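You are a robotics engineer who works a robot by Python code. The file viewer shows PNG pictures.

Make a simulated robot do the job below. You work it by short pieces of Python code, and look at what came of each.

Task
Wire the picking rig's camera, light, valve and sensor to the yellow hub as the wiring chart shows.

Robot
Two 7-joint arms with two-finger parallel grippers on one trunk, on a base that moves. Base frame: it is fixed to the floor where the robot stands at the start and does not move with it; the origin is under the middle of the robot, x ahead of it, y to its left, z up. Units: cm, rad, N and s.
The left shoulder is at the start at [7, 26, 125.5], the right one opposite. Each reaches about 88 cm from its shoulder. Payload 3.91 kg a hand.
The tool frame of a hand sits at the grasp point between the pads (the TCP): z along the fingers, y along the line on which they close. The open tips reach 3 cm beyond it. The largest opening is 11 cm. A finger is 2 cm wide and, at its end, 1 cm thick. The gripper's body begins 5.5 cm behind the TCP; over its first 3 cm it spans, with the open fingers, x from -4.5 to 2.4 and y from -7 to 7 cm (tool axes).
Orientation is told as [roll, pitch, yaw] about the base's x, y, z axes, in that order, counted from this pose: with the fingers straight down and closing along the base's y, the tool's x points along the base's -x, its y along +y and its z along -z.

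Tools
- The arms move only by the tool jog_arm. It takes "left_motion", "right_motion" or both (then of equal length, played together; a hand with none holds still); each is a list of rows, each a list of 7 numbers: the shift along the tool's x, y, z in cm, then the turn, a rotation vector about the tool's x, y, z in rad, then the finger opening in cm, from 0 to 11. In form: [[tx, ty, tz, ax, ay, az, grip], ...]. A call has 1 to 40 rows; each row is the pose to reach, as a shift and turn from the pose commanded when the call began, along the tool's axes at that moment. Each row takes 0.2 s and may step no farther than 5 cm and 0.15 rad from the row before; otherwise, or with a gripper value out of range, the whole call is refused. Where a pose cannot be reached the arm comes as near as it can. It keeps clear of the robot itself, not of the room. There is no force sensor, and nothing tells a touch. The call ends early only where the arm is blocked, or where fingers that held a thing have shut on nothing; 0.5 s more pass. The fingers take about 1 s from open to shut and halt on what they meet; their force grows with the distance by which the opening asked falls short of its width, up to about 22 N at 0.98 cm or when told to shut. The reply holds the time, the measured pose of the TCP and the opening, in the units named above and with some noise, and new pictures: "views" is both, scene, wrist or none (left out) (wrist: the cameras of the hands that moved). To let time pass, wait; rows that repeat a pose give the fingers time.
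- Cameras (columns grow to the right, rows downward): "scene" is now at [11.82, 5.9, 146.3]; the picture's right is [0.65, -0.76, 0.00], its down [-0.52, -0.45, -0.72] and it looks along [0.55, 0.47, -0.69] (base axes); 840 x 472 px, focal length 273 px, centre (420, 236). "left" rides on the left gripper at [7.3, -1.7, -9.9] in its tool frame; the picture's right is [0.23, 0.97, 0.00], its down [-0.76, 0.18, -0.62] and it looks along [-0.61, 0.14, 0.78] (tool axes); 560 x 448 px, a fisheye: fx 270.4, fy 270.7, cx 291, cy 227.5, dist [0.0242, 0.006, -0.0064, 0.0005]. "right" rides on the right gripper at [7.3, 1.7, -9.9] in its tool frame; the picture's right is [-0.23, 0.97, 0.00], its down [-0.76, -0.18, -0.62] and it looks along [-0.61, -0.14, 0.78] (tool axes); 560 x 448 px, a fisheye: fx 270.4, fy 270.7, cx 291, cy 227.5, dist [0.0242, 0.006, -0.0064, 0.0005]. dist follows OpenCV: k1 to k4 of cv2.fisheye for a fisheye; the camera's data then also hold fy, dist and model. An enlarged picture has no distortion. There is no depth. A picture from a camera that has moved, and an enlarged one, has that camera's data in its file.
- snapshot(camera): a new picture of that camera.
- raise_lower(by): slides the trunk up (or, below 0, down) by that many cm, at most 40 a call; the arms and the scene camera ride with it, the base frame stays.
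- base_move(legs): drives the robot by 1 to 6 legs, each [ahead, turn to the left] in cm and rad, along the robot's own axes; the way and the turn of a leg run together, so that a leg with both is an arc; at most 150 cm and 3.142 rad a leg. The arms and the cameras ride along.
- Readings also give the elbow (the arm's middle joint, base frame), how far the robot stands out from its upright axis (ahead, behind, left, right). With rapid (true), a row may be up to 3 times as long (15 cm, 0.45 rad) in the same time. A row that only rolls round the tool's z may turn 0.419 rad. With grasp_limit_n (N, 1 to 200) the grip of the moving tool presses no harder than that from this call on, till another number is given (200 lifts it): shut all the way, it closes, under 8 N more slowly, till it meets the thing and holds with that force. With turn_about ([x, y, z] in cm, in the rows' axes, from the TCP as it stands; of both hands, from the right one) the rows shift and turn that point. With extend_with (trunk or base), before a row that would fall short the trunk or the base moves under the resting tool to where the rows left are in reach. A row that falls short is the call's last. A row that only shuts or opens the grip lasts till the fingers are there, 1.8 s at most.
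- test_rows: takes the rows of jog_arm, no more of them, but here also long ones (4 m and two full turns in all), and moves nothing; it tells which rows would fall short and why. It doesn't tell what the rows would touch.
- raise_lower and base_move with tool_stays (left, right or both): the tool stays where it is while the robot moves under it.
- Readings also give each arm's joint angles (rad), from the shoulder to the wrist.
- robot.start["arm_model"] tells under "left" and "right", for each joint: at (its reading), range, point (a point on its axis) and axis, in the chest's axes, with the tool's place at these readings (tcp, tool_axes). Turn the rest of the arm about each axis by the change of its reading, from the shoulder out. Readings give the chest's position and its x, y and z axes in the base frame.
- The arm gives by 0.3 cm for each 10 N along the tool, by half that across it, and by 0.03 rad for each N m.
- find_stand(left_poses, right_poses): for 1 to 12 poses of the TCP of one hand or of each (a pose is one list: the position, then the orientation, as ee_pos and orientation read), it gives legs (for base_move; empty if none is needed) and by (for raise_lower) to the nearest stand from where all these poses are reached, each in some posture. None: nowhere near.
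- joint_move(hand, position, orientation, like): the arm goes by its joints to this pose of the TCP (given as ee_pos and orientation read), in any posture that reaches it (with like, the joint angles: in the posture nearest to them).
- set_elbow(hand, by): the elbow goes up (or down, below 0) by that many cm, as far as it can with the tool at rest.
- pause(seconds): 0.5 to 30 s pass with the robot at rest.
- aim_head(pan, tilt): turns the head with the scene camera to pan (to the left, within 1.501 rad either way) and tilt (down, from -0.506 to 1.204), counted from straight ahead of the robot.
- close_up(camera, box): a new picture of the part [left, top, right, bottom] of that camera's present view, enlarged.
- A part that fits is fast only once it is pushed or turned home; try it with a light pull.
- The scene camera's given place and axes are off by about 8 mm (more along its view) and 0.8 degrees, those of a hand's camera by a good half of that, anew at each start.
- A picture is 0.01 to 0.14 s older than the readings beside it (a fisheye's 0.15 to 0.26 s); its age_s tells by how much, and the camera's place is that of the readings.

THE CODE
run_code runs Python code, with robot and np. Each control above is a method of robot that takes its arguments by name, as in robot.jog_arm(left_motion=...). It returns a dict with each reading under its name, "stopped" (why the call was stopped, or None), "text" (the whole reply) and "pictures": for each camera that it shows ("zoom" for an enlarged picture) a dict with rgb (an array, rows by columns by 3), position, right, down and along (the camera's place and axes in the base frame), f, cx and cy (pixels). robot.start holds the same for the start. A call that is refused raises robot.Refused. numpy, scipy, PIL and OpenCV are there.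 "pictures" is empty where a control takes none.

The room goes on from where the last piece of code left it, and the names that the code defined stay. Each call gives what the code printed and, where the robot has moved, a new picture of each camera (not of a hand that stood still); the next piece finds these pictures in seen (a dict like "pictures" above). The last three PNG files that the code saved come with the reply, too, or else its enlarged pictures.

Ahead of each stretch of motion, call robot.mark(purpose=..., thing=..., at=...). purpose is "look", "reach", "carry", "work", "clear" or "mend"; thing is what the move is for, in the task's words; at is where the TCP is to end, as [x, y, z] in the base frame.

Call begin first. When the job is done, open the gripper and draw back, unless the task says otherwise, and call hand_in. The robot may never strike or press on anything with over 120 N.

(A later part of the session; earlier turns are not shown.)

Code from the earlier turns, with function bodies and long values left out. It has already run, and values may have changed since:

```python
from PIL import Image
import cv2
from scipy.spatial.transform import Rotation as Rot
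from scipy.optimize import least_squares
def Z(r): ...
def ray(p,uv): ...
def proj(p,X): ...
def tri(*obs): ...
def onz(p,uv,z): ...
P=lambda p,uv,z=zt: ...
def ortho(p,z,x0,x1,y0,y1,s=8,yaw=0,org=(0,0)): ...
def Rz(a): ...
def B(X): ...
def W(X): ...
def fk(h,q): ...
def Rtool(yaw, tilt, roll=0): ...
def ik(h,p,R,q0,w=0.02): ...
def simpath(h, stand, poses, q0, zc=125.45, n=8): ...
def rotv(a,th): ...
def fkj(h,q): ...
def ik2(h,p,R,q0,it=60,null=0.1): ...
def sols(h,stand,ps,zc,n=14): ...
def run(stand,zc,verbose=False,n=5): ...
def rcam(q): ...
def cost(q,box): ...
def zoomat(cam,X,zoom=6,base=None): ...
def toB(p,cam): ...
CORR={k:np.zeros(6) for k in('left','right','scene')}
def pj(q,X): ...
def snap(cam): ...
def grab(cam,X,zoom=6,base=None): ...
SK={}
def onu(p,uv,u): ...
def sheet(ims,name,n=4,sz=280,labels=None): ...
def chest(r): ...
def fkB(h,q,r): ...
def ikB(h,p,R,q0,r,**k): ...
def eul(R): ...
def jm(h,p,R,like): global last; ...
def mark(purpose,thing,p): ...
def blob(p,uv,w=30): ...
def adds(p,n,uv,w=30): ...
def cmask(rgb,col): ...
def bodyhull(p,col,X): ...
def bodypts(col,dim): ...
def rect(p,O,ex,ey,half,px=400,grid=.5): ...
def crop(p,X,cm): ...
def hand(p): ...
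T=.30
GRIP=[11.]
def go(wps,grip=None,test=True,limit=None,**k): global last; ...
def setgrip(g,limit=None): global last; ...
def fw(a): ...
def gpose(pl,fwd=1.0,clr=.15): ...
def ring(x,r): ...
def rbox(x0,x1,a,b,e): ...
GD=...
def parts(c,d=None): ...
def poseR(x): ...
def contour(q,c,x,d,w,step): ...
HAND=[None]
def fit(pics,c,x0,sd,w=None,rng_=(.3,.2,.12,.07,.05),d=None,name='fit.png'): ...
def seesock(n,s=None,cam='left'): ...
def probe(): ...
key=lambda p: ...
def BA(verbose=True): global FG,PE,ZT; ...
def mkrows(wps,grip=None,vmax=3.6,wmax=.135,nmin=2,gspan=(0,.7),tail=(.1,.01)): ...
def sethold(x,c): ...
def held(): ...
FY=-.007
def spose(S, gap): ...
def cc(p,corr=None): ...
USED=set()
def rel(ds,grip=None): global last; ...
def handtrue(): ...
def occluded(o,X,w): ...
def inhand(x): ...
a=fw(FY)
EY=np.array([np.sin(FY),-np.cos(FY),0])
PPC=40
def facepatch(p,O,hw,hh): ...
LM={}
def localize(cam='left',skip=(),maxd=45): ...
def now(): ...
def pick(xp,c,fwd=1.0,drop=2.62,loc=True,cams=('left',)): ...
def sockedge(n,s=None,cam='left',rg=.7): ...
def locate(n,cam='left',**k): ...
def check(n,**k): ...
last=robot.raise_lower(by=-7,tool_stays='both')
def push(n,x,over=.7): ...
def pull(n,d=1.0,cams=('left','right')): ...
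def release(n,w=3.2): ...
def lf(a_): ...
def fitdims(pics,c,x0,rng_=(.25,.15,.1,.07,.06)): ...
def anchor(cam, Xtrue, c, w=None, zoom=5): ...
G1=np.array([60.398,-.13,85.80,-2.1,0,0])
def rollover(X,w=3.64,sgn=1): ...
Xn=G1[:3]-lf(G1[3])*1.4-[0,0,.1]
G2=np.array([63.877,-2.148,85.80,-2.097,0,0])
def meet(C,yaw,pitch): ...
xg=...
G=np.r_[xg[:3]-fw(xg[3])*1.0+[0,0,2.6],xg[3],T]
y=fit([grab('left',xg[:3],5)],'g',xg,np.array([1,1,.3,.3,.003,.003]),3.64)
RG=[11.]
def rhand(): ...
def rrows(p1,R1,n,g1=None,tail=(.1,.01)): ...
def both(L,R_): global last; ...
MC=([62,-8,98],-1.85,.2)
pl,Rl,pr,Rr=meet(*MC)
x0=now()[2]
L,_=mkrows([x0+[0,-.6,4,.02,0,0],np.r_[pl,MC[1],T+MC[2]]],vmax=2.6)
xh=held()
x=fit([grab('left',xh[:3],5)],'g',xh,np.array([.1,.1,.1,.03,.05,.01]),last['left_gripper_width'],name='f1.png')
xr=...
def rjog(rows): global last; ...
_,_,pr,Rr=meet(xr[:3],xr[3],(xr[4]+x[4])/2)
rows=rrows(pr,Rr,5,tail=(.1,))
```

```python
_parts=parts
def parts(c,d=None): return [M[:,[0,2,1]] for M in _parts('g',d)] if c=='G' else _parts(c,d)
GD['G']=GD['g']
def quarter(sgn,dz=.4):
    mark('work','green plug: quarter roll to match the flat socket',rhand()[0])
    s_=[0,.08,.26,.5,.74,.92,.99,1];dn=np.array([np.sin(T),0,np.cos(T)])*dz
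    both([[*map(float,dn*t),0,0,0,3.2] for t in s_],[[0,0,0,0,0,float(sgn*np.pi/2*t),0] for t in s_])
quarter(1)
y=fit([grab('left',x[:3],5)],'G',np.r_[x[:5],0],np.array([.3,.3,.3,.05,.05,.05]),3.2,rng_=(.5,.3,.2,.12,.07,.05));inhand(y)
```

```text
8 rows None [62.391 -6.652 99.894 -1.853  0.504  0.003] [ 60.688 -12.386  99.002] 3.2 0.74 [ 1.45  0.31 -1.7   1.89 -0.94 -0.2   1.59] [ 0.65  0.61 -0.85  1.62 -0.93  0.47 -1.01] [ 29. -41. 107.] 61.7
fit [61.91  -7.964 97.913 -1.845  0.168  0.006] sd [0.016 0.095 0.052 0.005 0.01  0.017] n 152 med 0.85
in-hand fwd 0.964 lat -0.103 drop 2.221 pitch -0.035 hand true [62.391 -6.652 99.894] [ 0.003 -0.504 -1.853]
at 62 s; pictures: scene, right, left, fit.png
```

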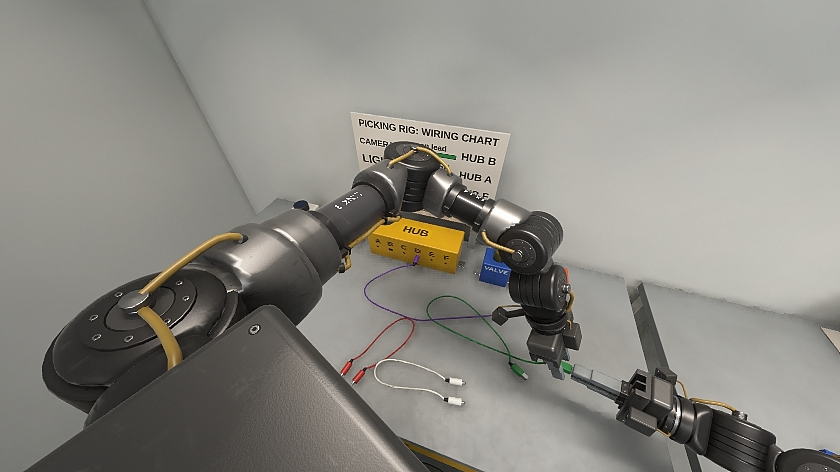

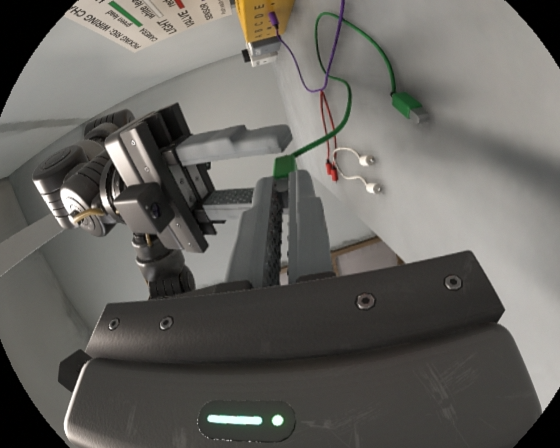

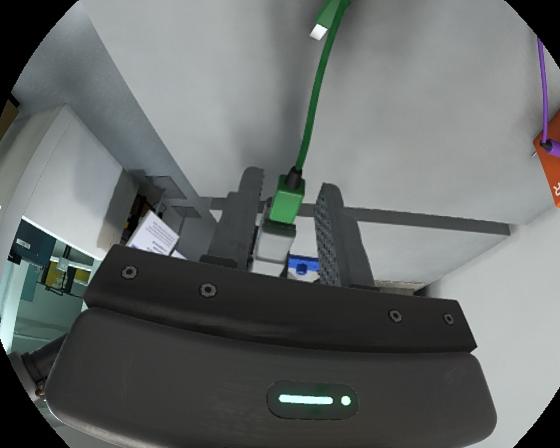

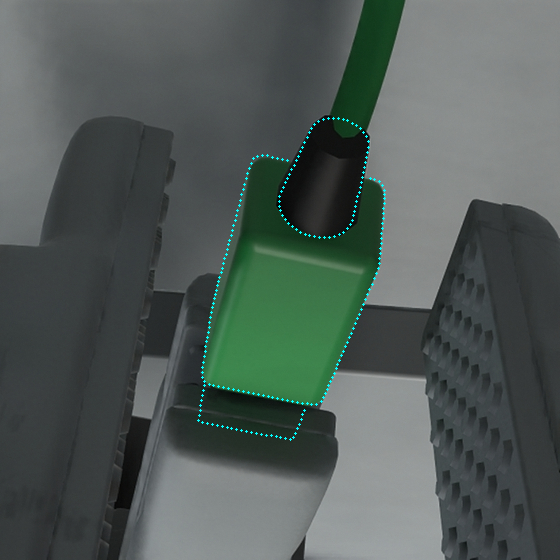

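```python
setgrip(0)
assert 1.25<last['left_gripper_width']<1.55
mark('clear','nose of the green plug (right hand)',rhand()[0]);rjog([[0,0,0,0,0,0,2.4],[0,0,-1,0,0,0,2.4],[0,0,-2.3,0,0,0,2.4]])
x=fit([grab('left',y[:3],5)],'G',y,np.array([.2,.2,.2,.05,.05,.02]),last['left_gripper_width'],name='f0.png');inhand(x)
xr=fit([grab('right',y[:3],4)],'G',x,np.array([.2,.2,.2,.05,.05,.02]),last['left_gripper_width'],name='f1.png');inhand(xr)
```

```text
grip 1.41 None [62.382 -6.664 99.884 -1.854  0.504  0.002]
right None [ 60.044 -14.637  99.433] 2.42 [ 0.65  0.65 -0.84  1.62 -0.95  0.52 -1.02] 64.1
fit [61.992 -7.997 97.986 -1.852  0.186  0.005] sd [0.014 0.106 0.057 0.006 0.01  0.016] n 106 med 0.69
in-hand fwd 1.000 lat -0.035 drop 2.132 pitch -0.018 hand true [62.412 -6.65  99.872] [ 0.003 -0.504 -1.853]
fit [62.105 -7.972 98.121 -1.865  0.196  0.006] sd [0.046 0.135 0.017 0.027 0.008 0.014] n 101 med 0.11
in-hand fwd 0.973 lat 0.068 drop 1.989 pitch -0.008 hand true [62.412 -6.65  99.872] [ 0.003 -0.504 -1.853]
at 64 s; pictures: scene, right, left, f0.png, f1.png
```

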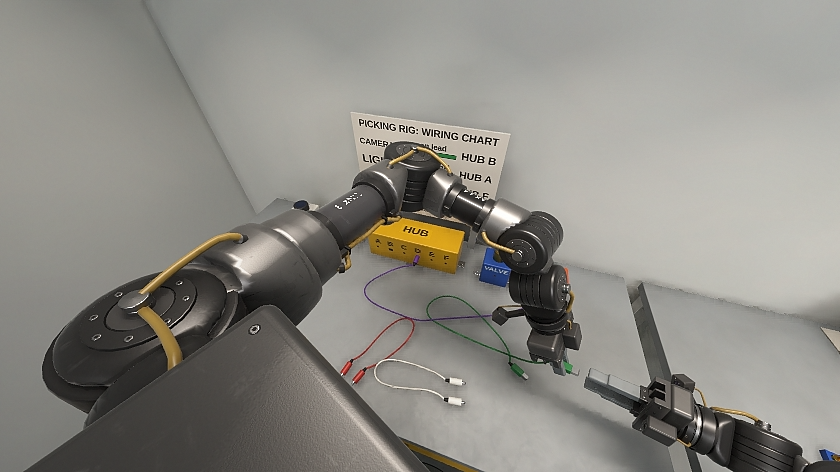

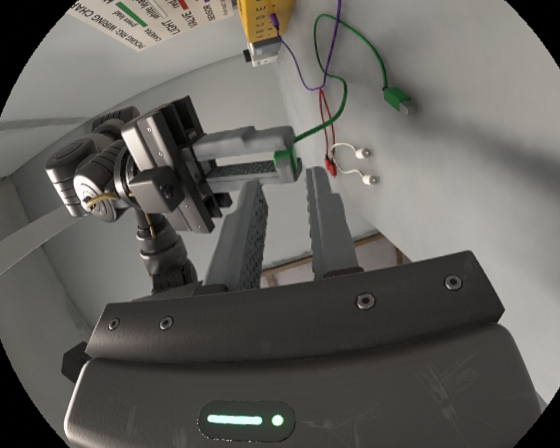

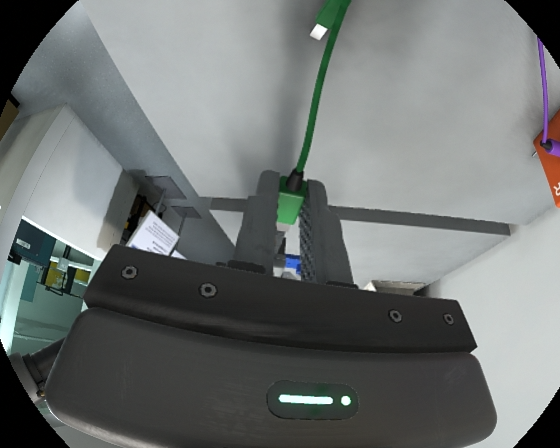

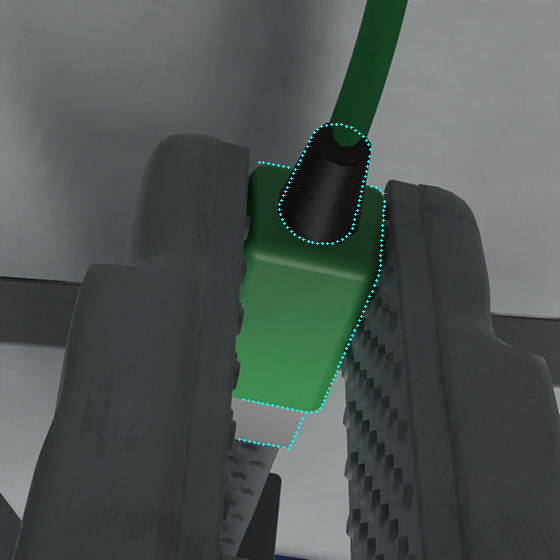

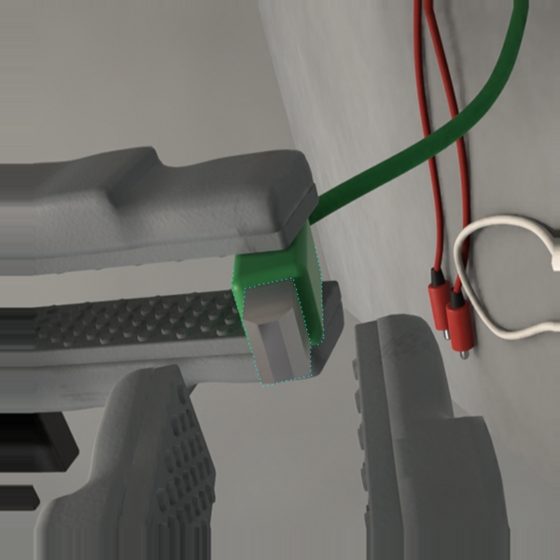

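```python
x[4]=(x[4]+xr[4])/2;sethold(x,'G')
tg=spose(SK['B'],2.0);x0=now()[2]
mark('carry','green lead, first plug to hub B',spose(SK['B'],0)[:3])
go([[65,6,99.5,-1.55,.42],[73,28,97,-.6,T],tg+[-2.2,-.6,.4,-.03,0,0],tg])
locate('B');localize('scene');x,pics=check('B')
```

```text
in hand [-0.325 -0.035  2.332] [-0.952 -0.     0.308]
20 rows; stop: None at [82.88  39.482 91.584 -0.001  0.313 -0.002] err [-0.281 -0.002 -0.055  0.005  0.     0.001] w 1.41 q [ 1.4   1.18 -1.88  1.82 -0.95 -0.44  2.52] el [ 65.  58. 128.] t 68.4
loc left C:2.6 E:0.8 F:0.5 light:1.2 tF:2.6 tcamera2:1.8 tlight0:1.3 shift [-0.014  0.273  0.072] rot [-0.    -0.    -0.003]
sock B offset [0.037 0.019] score 12.8
locate res [0.7 0.5 0.1 0.3 1.  1.4 0.9 0.9] shift [-0.034  0.314  0.075] rot [-0.001 -0.    -0.004]
loc scene E:1.1 F:0.3 camera:0.5 light:1.4 valve:0.4 tD:0.1 tE:0.2 tF:0.2 tcamera0:0.3 tcamera1:0.3 tcamera2:0.3 tlight0:0.2 tlight1:0.1 tvalve0:0.4 tvalve1:0.4 tvalve2:0.3 tsensor0:0.1 tsensor1:0.1 tsensor2:0.0 shift [ 0.04  -0.038 -0.034] rot [0. 0. 0.]
fit [83.751 39.676 89.653 -0.015 -0.01   0.   ] sd [0.02  0.009 0.016 0.005 0.006 0.001] n 183 med 1.04
fit-held [-0.13  -0.028  0.113 -0.009 -0.011 -0.   ]
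tip-sock [-1.077  0.223  0.105] front-sock [-2.436  0.243  0.119]
in-hand fwd 0.871 lat -0.064 drop 2.018 pitch -0.023 hand true [82.854 39.75  91.66 ] [-0.003 -0.313 -0.004]
at 68 s; pictures: scene, left, fit.png
```

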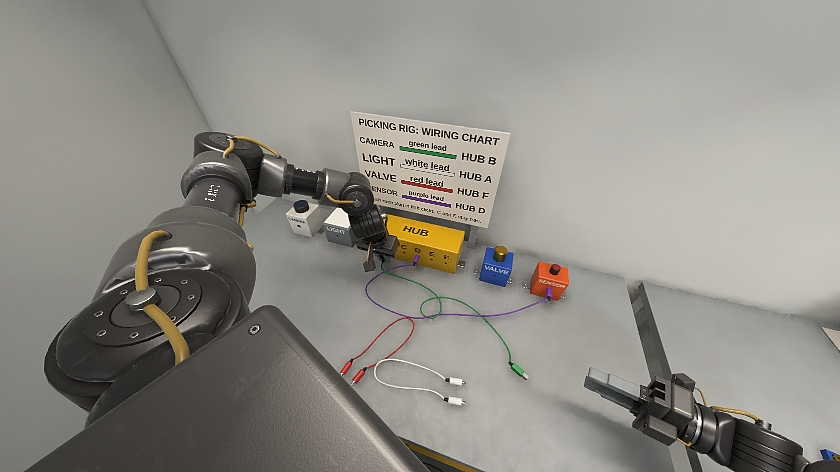

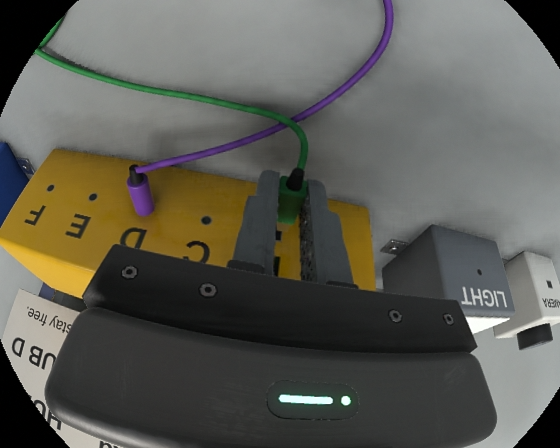

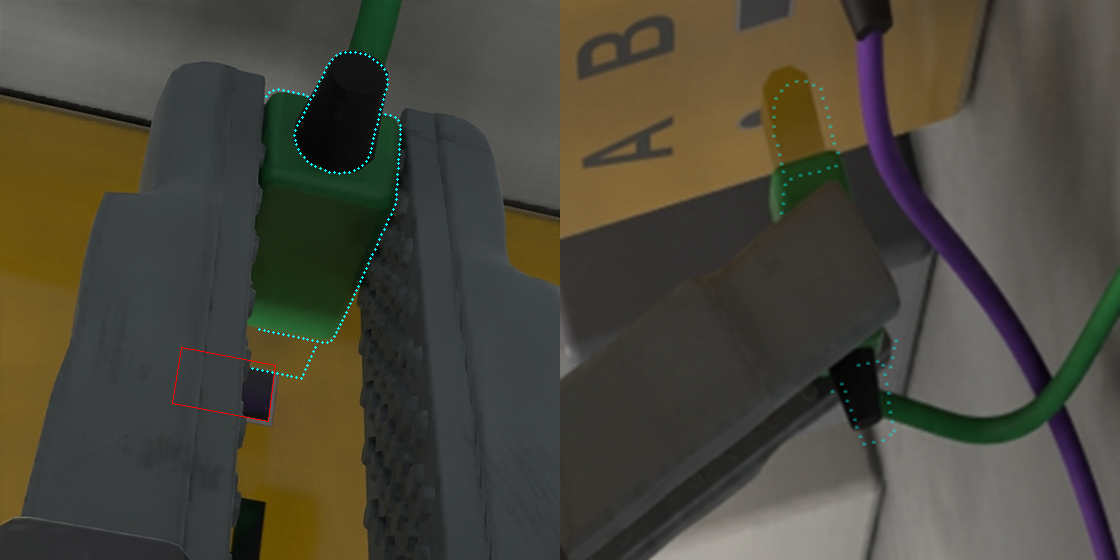

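```python
def observe(cam,n,s):
    X=SK[n] if n in SK else LM[n][0];g=grab(cam,X,6,s)
    if g is None: return None
    qq=cc(g);uv=pj(qq,X)[0];sc=qq['f']/((X-qq['position'])@qq['along'])
    if n in SK: c_=blob(g,uv,int(sc*(1.3 if n in('B','camera') else .85)))
    else:
        tp=LM[n][1];M=cv2.matchTemplate(facepatch(g,X,tp.shape[1]/2/PPC+(.5 if cam!='right' else 1.5),tp.shape[0]/2/PPC+.75),tp,cv2.TM_CCOEFF_NORMED)
        i,j=np.unravel_index(M.argmax(),M.shape)
        if M.max()<.75 or not(0<i<M.shape[0]-1 and 0<j<M.shape[1]-1): return None
        sub=lambda a,b,c:.5*(a-c)/(a-2*b+c)
        di=i+sub(*M[i-1:i+2,j])-(M.shape[0]-1)/2;dj=j+sub(*M[i,j-1:j+2])-(M.shape[1]-1)/2
        c_=pj(qq,X+EY*dj/PPC-np.array([0,0,di/PPC]))[0]
    if c_ is not None and np.linalg.norm(c_-uv)<1.0*sc: return g,n,c_,sc
def locside(cam,near,R=16,skip=()):
    s=snap(cam);PE.pop(key(s),None);HAND[0]=None;q=cc(s);ob=[]
    for n in list(SK)+list(LM):
        X=SK[n] if n in SK else LM[n][0]
        if n in USED or n in skip or np.linalg.norm(X-SK[near])>R: continue
        if occluded(q['position'],X+np.array([[0,a,b] for a in(-.9,0,.9) for b in(-.9,0,.9)]),last['left_gripper_width']).any(): continue
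        o=observe(cam,n,s)
        if o: ob.append(o)
    def f(y): return np.r_[np.concatenate([(pj(cc(g,{cam:CORR[cam]+np.r_[y,0]}),SK[n] if n in SK else LM[n][0])[0]-c_)/(.025*sc) for g,n,c_,sc in ob]+[[]]),y/[.1,.1,.1,.002,.002,.002]]
    r=least_squares(f,np.zeros(6),loss='soft_l1',f_scale=2);r=least_squares(f,r.x,loss='cauchy',f_scale=3);PE[key(s)]=r.x
    print('side',cam,' '.join(f'{o[1]}:{e:.1f}' for o,e in zip(ob,np.linalg.norm(r.fun[:-6].reshape(-1,2),axis=1))),'shift',(s['R']@r.x[:3]).round(3),'rot',(s['R']@r.x[3:]).round(4))
locside('right','B');x,pics=check('B')
```

```text
side right A:23.9 B:3.2 C:10.1 E:0.7 tA:0.6 tB:1.4 tC:0.7 tD:1.6 tE:2.4 shift [-0.105  0.107  0.004] rot [-0.003 -0.001  0.   ]
fit [83.807 39.685 89.616 -0.016 -0.     0.   ] sd [0.014 0.009 0.012 0.005 0.005 0.001] n 208 med 0.76
fit-held [-0.074 -0.019  0.075 -0.01  -0.001 -0.   ]
tip-sock [-1.02   0.23   0.094] front-sock [-2.38   0.251  0.095]
in-hand fwd 0.927 lat -0.054 drop 2.057 pitch -0.013 hand true [82.854 39.75  91.66 ] [-0.003 -0.313 -0.004]
at 68 s; pictures: fit.png
```

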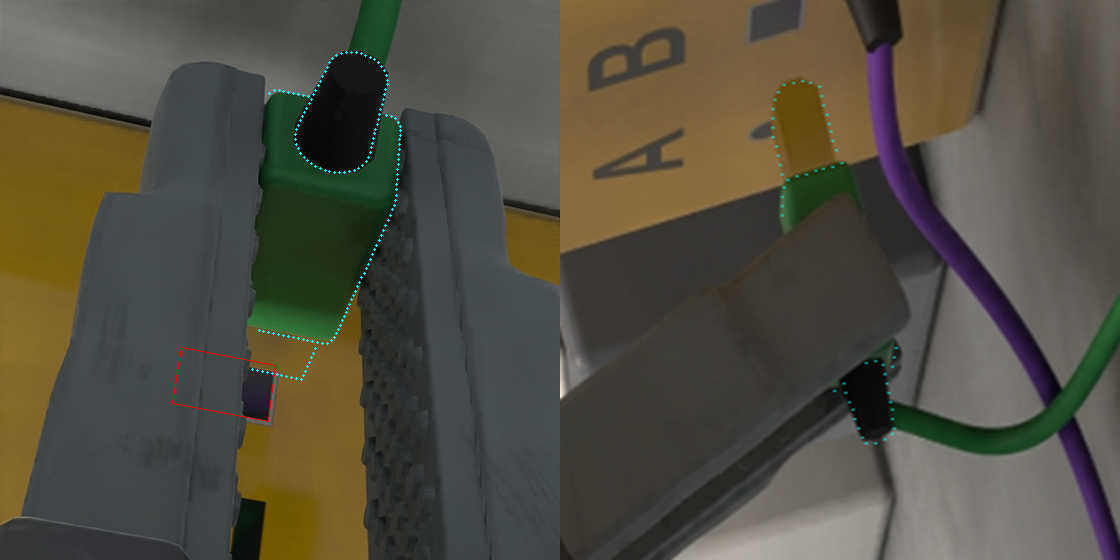

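```python
sethold(x,'G');push('B',x)
USED.add('B');localize();locside('right','B',skip=('A','C'));x,pics=check('B')
```

```text
in hand [-0.278 -0.054  2.239] [-0.951 -0.011  0.308]
rel None moved [ 1.992 -0.172 -0.134  0.002 -0.032  0.006] w 1.42 t 70.6
loc left C:1.0 E:0.6 F:0.9 light:1.8 tE:1.8 tF:2.5 tlight0:1.7 tlight1:1.5 shift [0.008 0.126 0.071] rot [-0.    -0.001  0.001]
side right E:1.6 tB:1.3 tC:0.5 tD:0.8 tE:1.4 shift [-0.011  0.009 -0.007] rot [-0.001 -0.    -0.001]
fit [85.693 39.621 89.513 -0.069 -0.022  0.006] sd [0.017 0.012 0.016 0.008 0.008 0.001] n 145 med 1.26
fit-held [-0.05  -0.039 -0.014 -0.058  0.01  -0.   ]
tip-sock [ 0.859  0.018 -0.069] front-sock [-0.497  0.112 -0.038]
in-hand fwd 0.877 lat -0.094 drop 2.071 pitch -0.002 hand true [84.856 39.708 91.601] [ 0.004 -0.281 -0.001]
at 71 s; pictures: scene, right, left, fit.png
```

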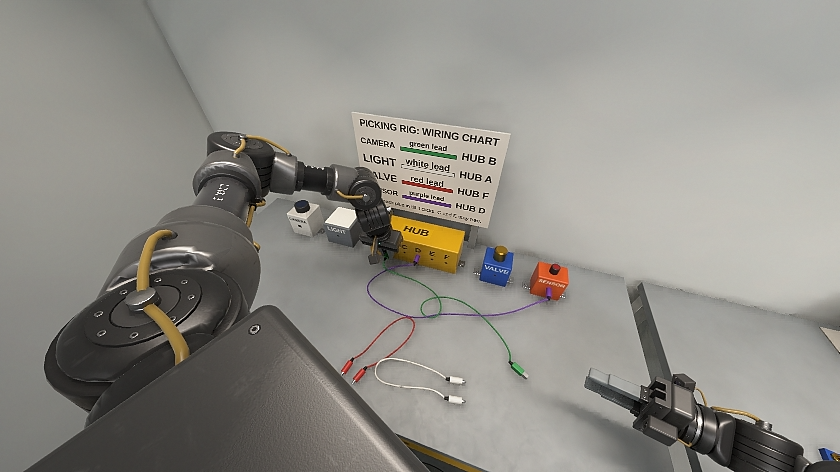

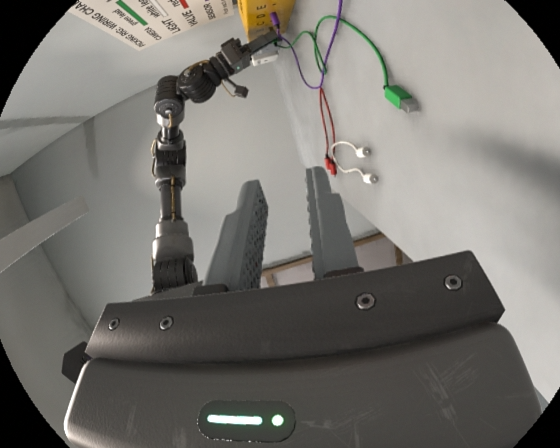

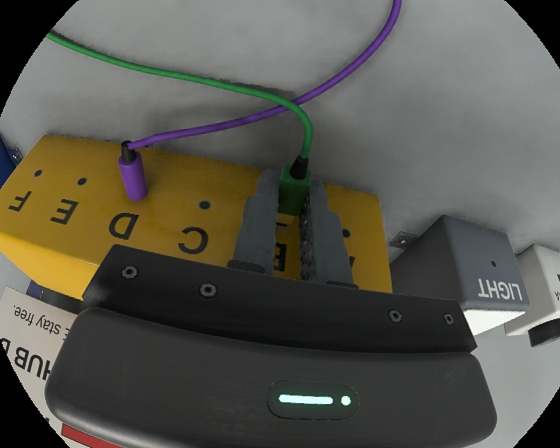

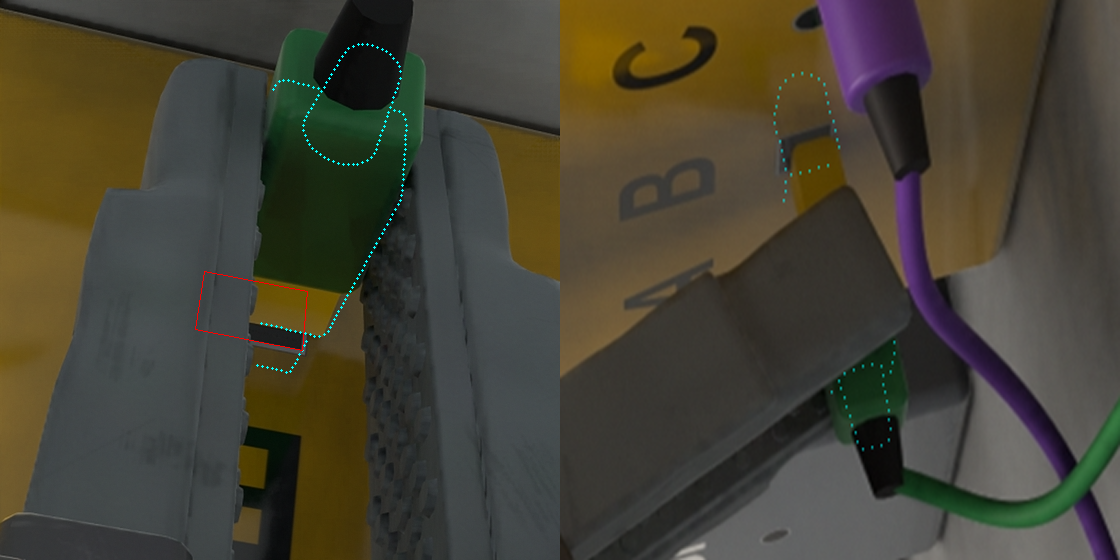

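```python
USED.discard('B')
x0_=held();x0_[0]-=.85
pics=[grab('left',x0_[:3]+a*.6,4.5),grab('right',x0_[:3]+a*1.2)]
x=fit(pics,'G',x0_,np.array([.4,.3,.3,.03,.08,1e-2]),last['left_gripper_width'],rng_=(.4,.3,.2,.12,.07,.05));inhand(x)
ax=poseR(x)[:,0];print('tip-sock',x[:3]+ax*(1.395+1.36)-SK['B'])
g1_=grab('left',SK['B'],6);g2_=grab('right',SK['B'],6);g3_=grab('scene',SK['B'],6)
sheet([crop(g1_,SK['B'],1.3),crop(g2_,SK['B'],1.8),crop(g3_,SK['B'],4)],'a.png',3,560)
g4_=grab('right',G2[:3]+fw(G2[3]),6);Image.fromarray(crop(g4_,G2[:3]+fw(G2[3]),3.5)).resize((1000,1000),Image.BICUBIC).save('b.png')
```

```text
fit [84.9   39.677 89.496 -0.001 -0.032  0.005] sd [0.014 0.009 0.012 0.005 0.005 0.009] n 214 med 0.55
in-hand fwd 0.084 lat -0.038 drop 2.104 pitch -0.013 hand true [84.856 39.708 91.601] [ 0.004 -0.281 -0.001]
tip-sock [ 0.072  0.262 -0.112]
at 71 s; pictures: fit.png, a.png, b.png
```

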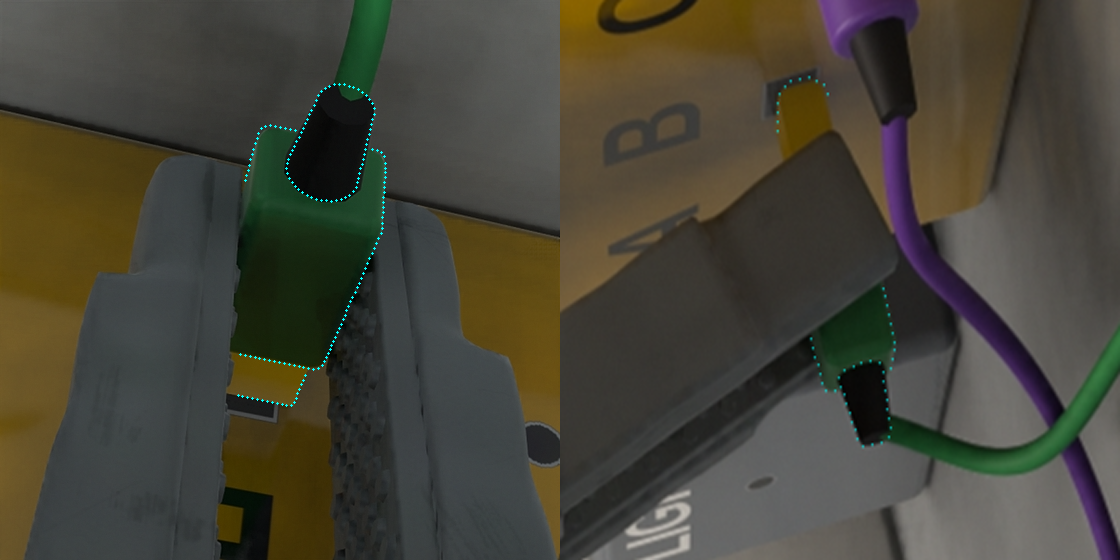

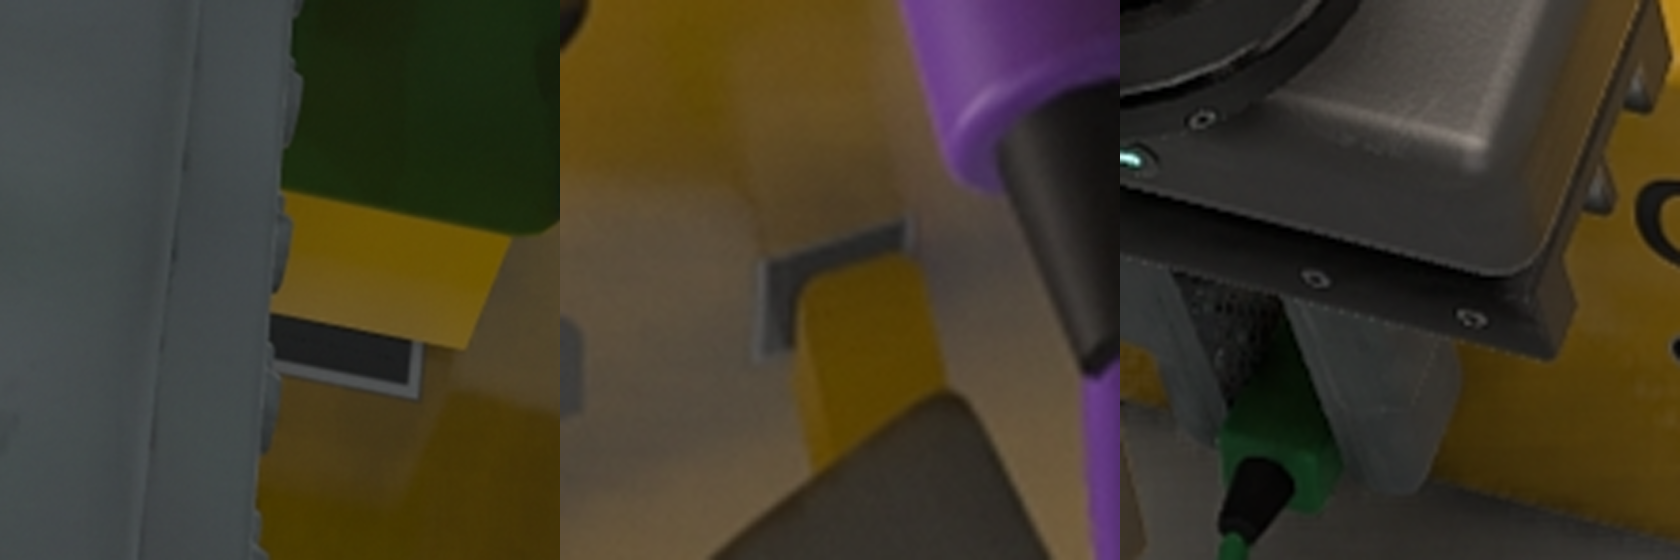

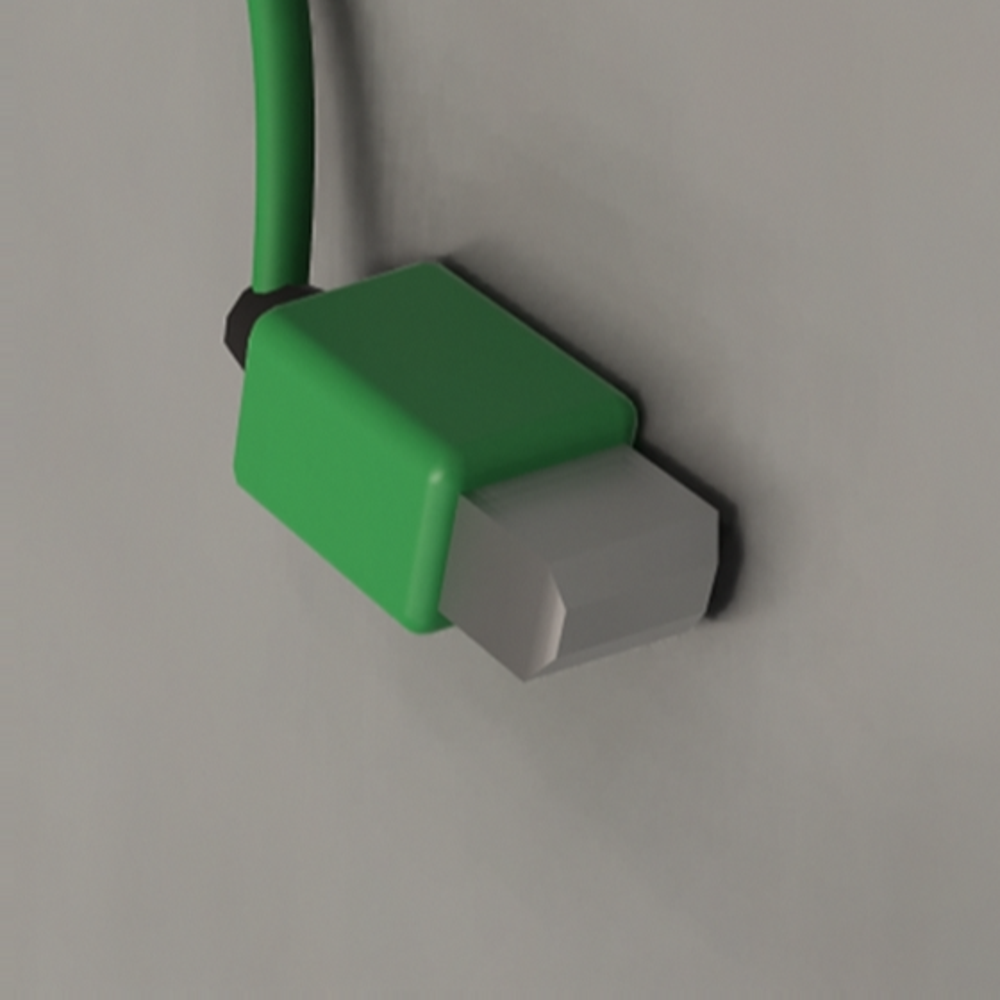

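```python
sethold(x,'G');l_=lf(FY)
mark('mend','green plug caught on the rim of hub B: back off and re-centre',now()[0]-a*.3-l_*.26)
rel([-a*.4,-a*.9,-a*1.3-l_*.08,-a*1.45-l_*.12,-a*1.46-l_*.12])
locate('B');locside('right','B',skip=('A','B','C'));x,pics=check('B')
```

```text
in hand [ 0.541 -0.038  2.034] [-0.951 -0.     0.308]
rel None moved [-0.227 -0.436  0.002 -0.001  0.026 -0.005] w 1.41 t 72.0
loc left C:1.2 E:1.2 F:1.1 light:1.8 tE:1.4 tF:1.7 tlight0:1.8 tlight1:1.4 shift [ 0.141  0.139 -0.074] rot [-0.    -0.     0.001]
sock B offset [-0.01   0.015] score 14.9
locate res [0.5 0.6 0.8 0.7 0.7 0.7 0.8 0.8 0.7] shift [ 0.134  0.125 -0.075] rot [ 0.    -0.     0.001]
side right E:1.4 tB:1.8 tC:0.4 tD:1.0 tE:1.9 shift [-0.071  0.049 -0.011] rot [-0.002 -0.     0.   ]
fit [84.797 39.365 89.452 -0.002 -0.005  0.001] sd [0.013 0.008 0.011 0.005 0.005 0.001] n 213 med 0.57
fit-held [-0.066 -0.006  0.026  0.     0.    -0.   ]
tip-sock [-0.03  -0.052 -0.082] front-sock [-1.39  -0.05  -0.075]
in-hand fwd 0.019 lat -0.044 drop 2.077 pitch -0.013 hand true [84.762 39.411 91.529] [-0.001 -0.308 -0.001]
at 72 s; pictures: scene, fit.png
```

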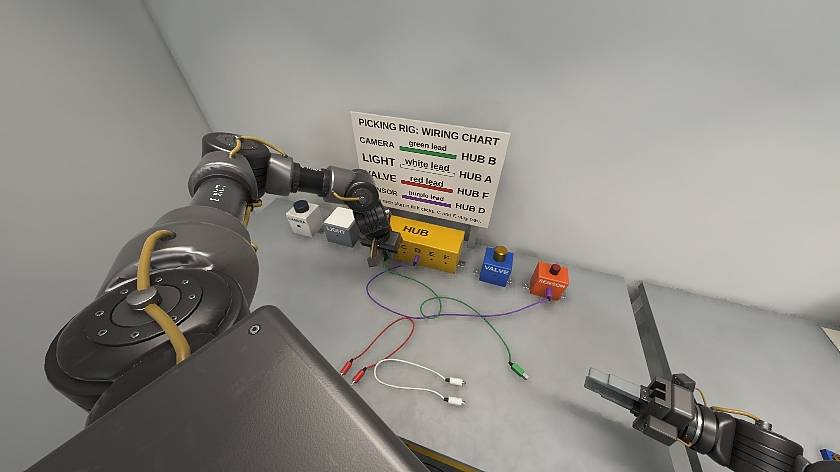

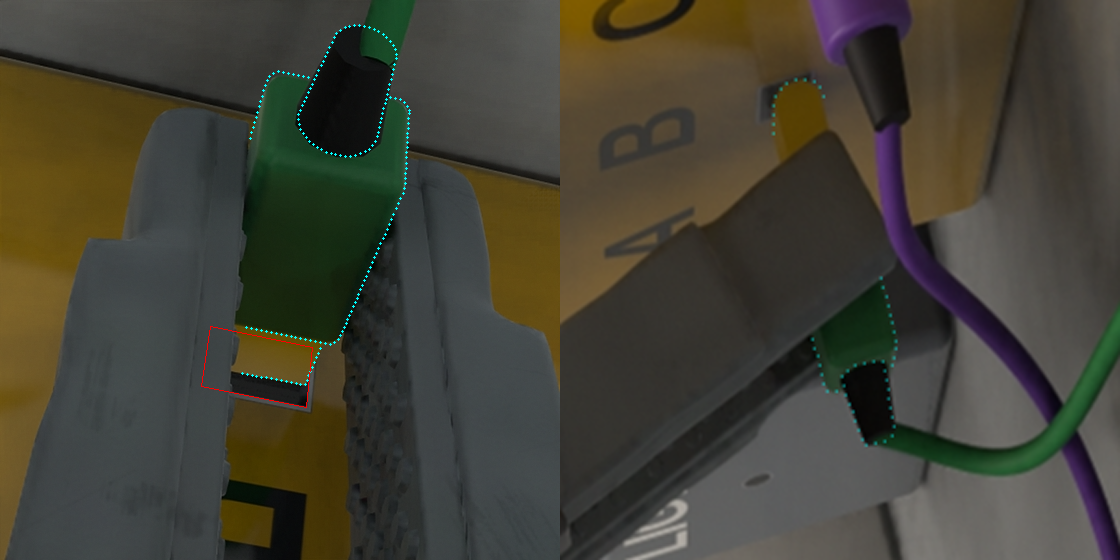

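```python
sethold(x,'G');zz=np.array([0,0,1.])
mark('work','green plug into hub B',now()[0]+a*1.0)
rel([a*.15+zz*.08+l_*.02,a*.4+zz*.1+l_*.02,a*.7+zz*.1+l_*.02,a*.95+zz*.1+l_*.02,a*1.05+zz*.1+l_*.02])
localize(skip=('B',));locside('right','B',skip=('A','B','C'));x,pics=check('B')
```

```text
in hand [ 0.596 -0.044  1.99 ] [-0.952 -0.     0.308]
rel None moved [ 0.673 -0.14  -0.024 -0.004 -0.005  0.   ] w 1.41 t 73.3
loc left C:1.1 E:0.6 F:1.1 light:2.3 tE:1.8 tF:2.5 tlight0:1.4 tlight1:1.4 tlight2:1.2 shift [-0.105  0.164  0.167] rot [-0.001 -0.001  0.002]
side right E:1.2 tC:0.8 tD:0.5 tE:1.9 shift [-0.089  0.037 -0.028] rot [-0.001  0.     0.001]
fit [85.363 39.413 89.584  0.002 -0.022  0.001] sd [0.013 0.009 0.012 0.005 0.006 0.001] n 218 med 0.58
fit-held [ 0.006  0.007 -0.017  0.005 -0.012 -0.   ]
tip-sock [0.535 0.005 0.004] front-sock [-0.825  0.003  0.033]
in-hand fwd 0.025 lat -0.037 drop 2.094 pitch -0.025 hand true [85.331 39.453 91.678] [-0.001 -0.303 -0.003]
at 73 s; pictures: scene, left, fit.png
```

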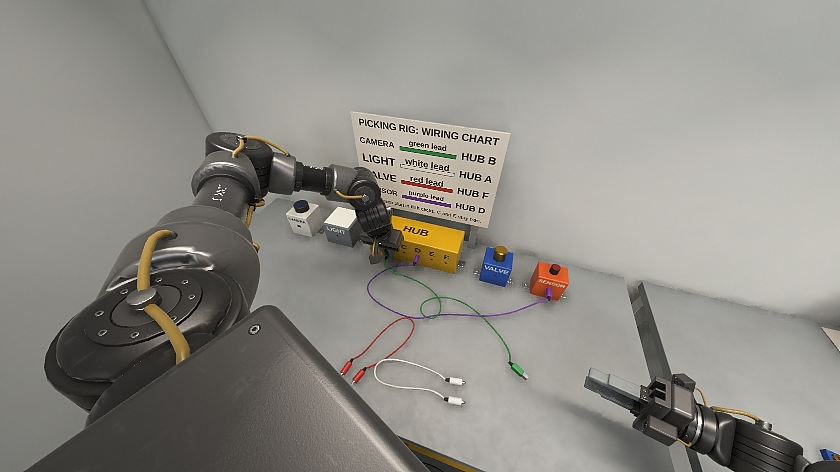

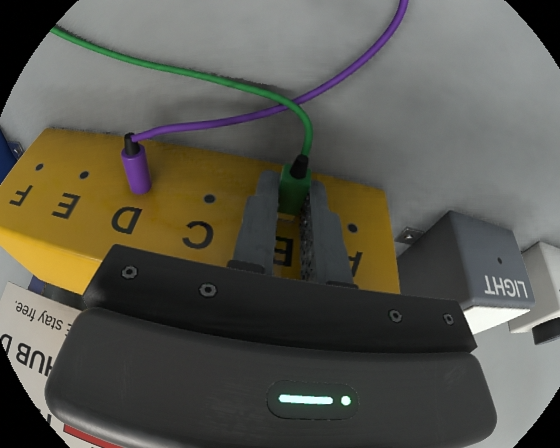

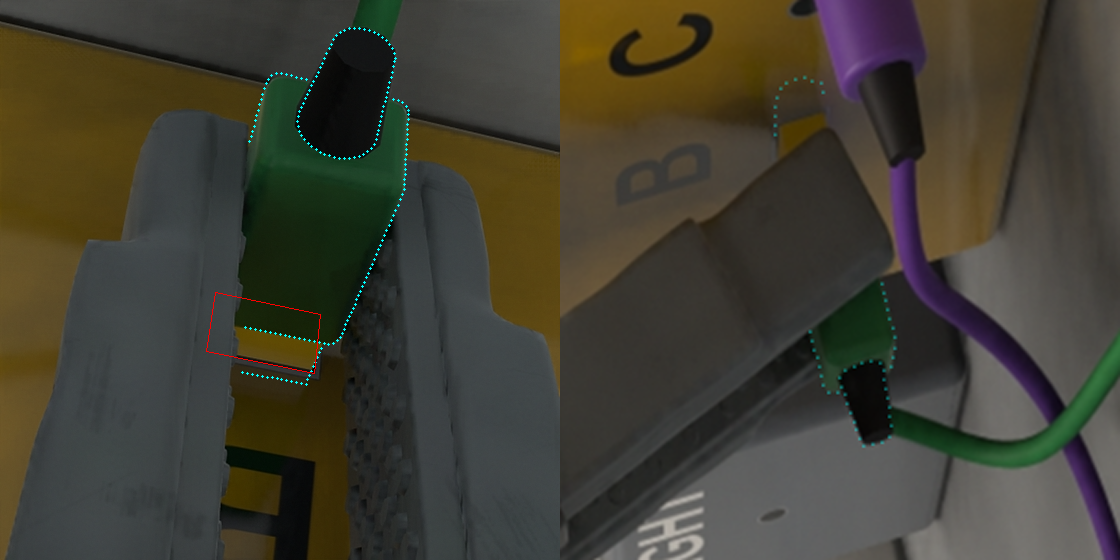

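```python
rel([a*.2,a*.36,a*.42])
USED.add('B');localize();locside('right','B',skip=('A','B','C'));x,pics=check('B')
```

```text
rel None moved [ 0.197 -0.161  0.02  -0.003 -0.005 -0.003] w 1.41 t 74.1
loc left C:1.1 E:1.2 F:1.4 light:2.1 tC:0.9 tD:1.2 tE:1.6 tF:2.1 tlight0:1.7 tlight1:1.3 tlight2:1.1 shift [ 0.024  0.117 -0.01 ] rot [ 0.002 -0.     0.003]
side right E:1.6 tC:0.5 tD:0.6 tE:1.9 shift [-0.026  0.003  0.007] rot [ 0. -0. -0.]
fit [85.59  39.419 89.594 -0.003 -0.018  0.001] sd [0.013 0.008 0.012 0.005 0.005 0.001] n 216 med 0.57
fit-held [ 0.026  0.008 -0.023  0.001 -0.004  0.   ]
tip-sock [ 0.763 -0.     0.025] front-sock [-0.597  0.003  0.049]
in-hand fwd 0.045 lat -0.037 drop 2.100 pitch -0.016 hand true [85.548 39.458 91.694] [-0.001 -0.298 -0.003]
at 74 s; pictures: scene, fit.png
```

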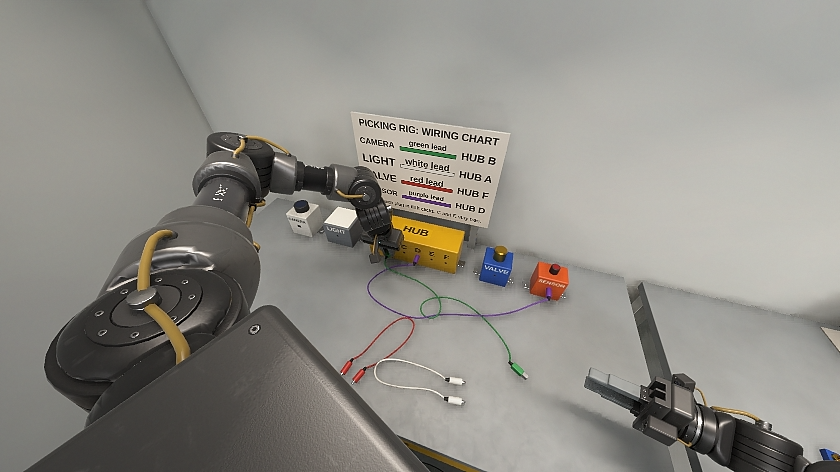

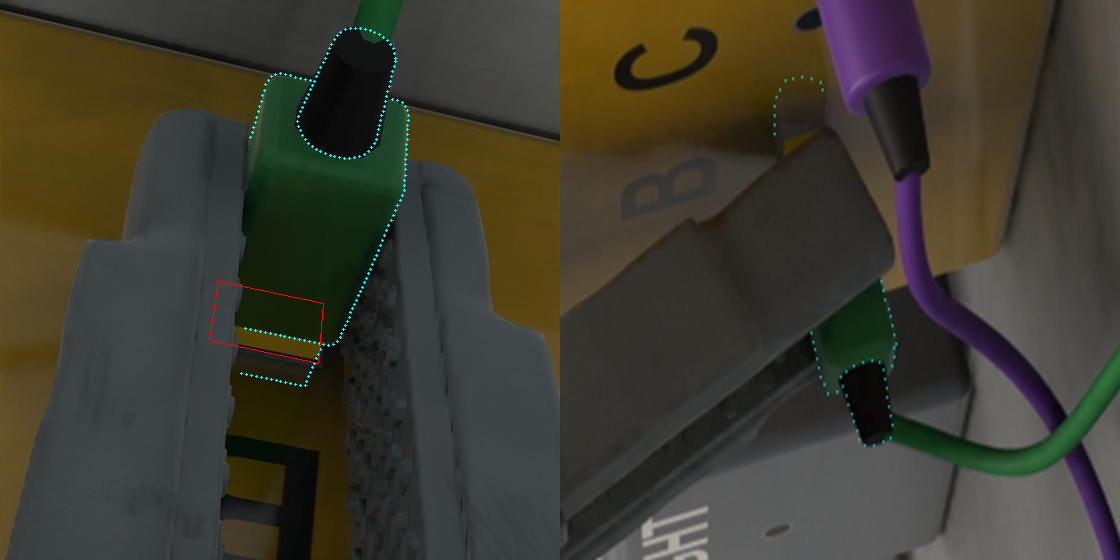

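```python
mark('mend','green plug in hub B: grip further back after the slip',now()[0]-a*.9)
rel([-a*.3,-a*.3,-a*.9,-a*1.4,-a*1.58,-a*1.6,-a*1.6],grip=[0,2.3,2.3,2.3,2.3,2.3,0])
localize();locside('right','B',skip=('A','B','C'));sethold(x,'G');x,pics=check('B')
```

```text
rel None moved [-1.182 -0.2   -0.014 -0.004  0.008  0.002] w 1.42 t 76.4
loc left C:0.5 E:2.1 F:27.2 light:1.8 tF:1.2 tlight0:1.8 tlight1:1.3 shift [0.106 0.25  0.015] rot [-0.    -0.     0.001]
side right E:0.9 tB:2.1 tC:0.4 tD:1.0 tE:2.3 shift [-0.123  0.113  0.033] rot [-0.001 -0.     0.   ]
in hand [-0.428 -0.087  2.342] [-0.948  0.004  0.319]
fit [85.606 39.462 89.588 -0.015 -0.022  0.001] sd [0.015 0.009 0.012 0.005 0.005 0.001] n 199 med 0.79
fit-held [ 0.016  0.043 -0.005 -0.012 -0.005 -0.   ]
tip-sock [0.778 0.009 0.006] front-sock [-0.581  0.029  0.037]
in-hand fwd 1.117 lat -0.044 drop 2.117 pitch -0.030 hand true [84.474 39.512 91.697] [ 0.    -0.307 -0.006]
at 76 s; pictures: scene, left, fit.png
```

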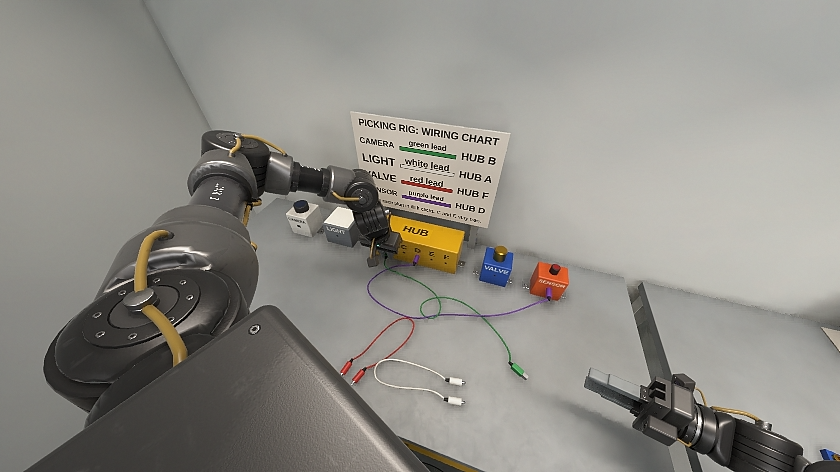

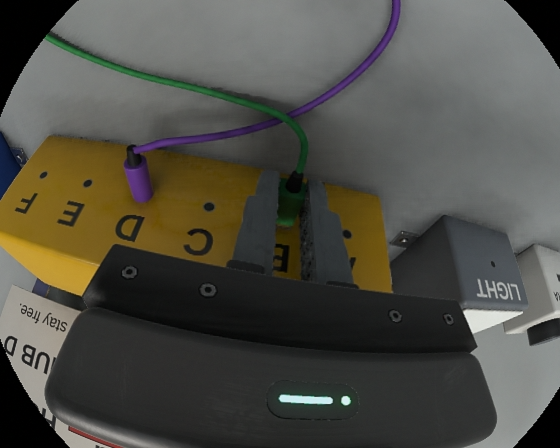

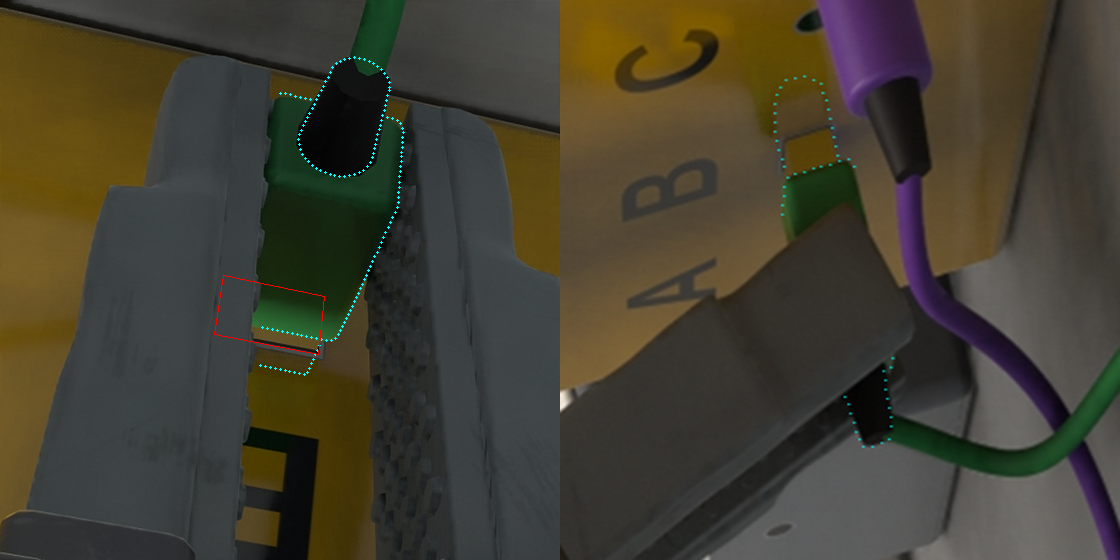

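```python
sethold(x,'G');mark('work','push the green plug home in hub B',now()[0]+a*.58)
rel([a*.3,a*.65,a*1.0,a*1.3,a*1.45,a*1.5])
localize();locside('right','B',skip=('A','B','C'));x,pics=check('B')
```

```text
in hand [-0.441 -0.044  2.352] [-0.946 -0.009  0.324]
rel None moved [ 0.558 -0.105  0.079 -0.004 -0.016  0.001] w 1.41 t 78.0
loc left C:1.1 E:0.5 F:1.2 light:2.2 tE:1.8 tF:2.4 tlight0:1.4 tlight1:1.2 tlight2:1.1 shift [ 0.008  0.074 -0.036] rot [-0.    -0.     0.001]
side right E:1.1 tB:2.2 tC:0.1 tD:0.9 tE:2.2 shift [-0.093  0.085  0.008] rot [-0.001 -0.    -0.001]
fit [86.191 39.445 89.578 -0.016 -0.04   0.001] sd [0.015 0.01  0.013 0.006 0.006 0.001] n 188 med 0.88
fit-held [ 0.051  0.007 -0.038  0.002 -0.002  0.   ]
tip-sock [ 1.362 -0.013 -0.051] front-sock [0.003 0.009 0.003]
in-hand fwd 1.168 lat -0.036 drop 2.155 pitch -0.031 hand true [85.042 39.489 91.743] [ 0.001 -0.292 -0.01 ]
at 78 s; pictures: scene, left, fit.png
```

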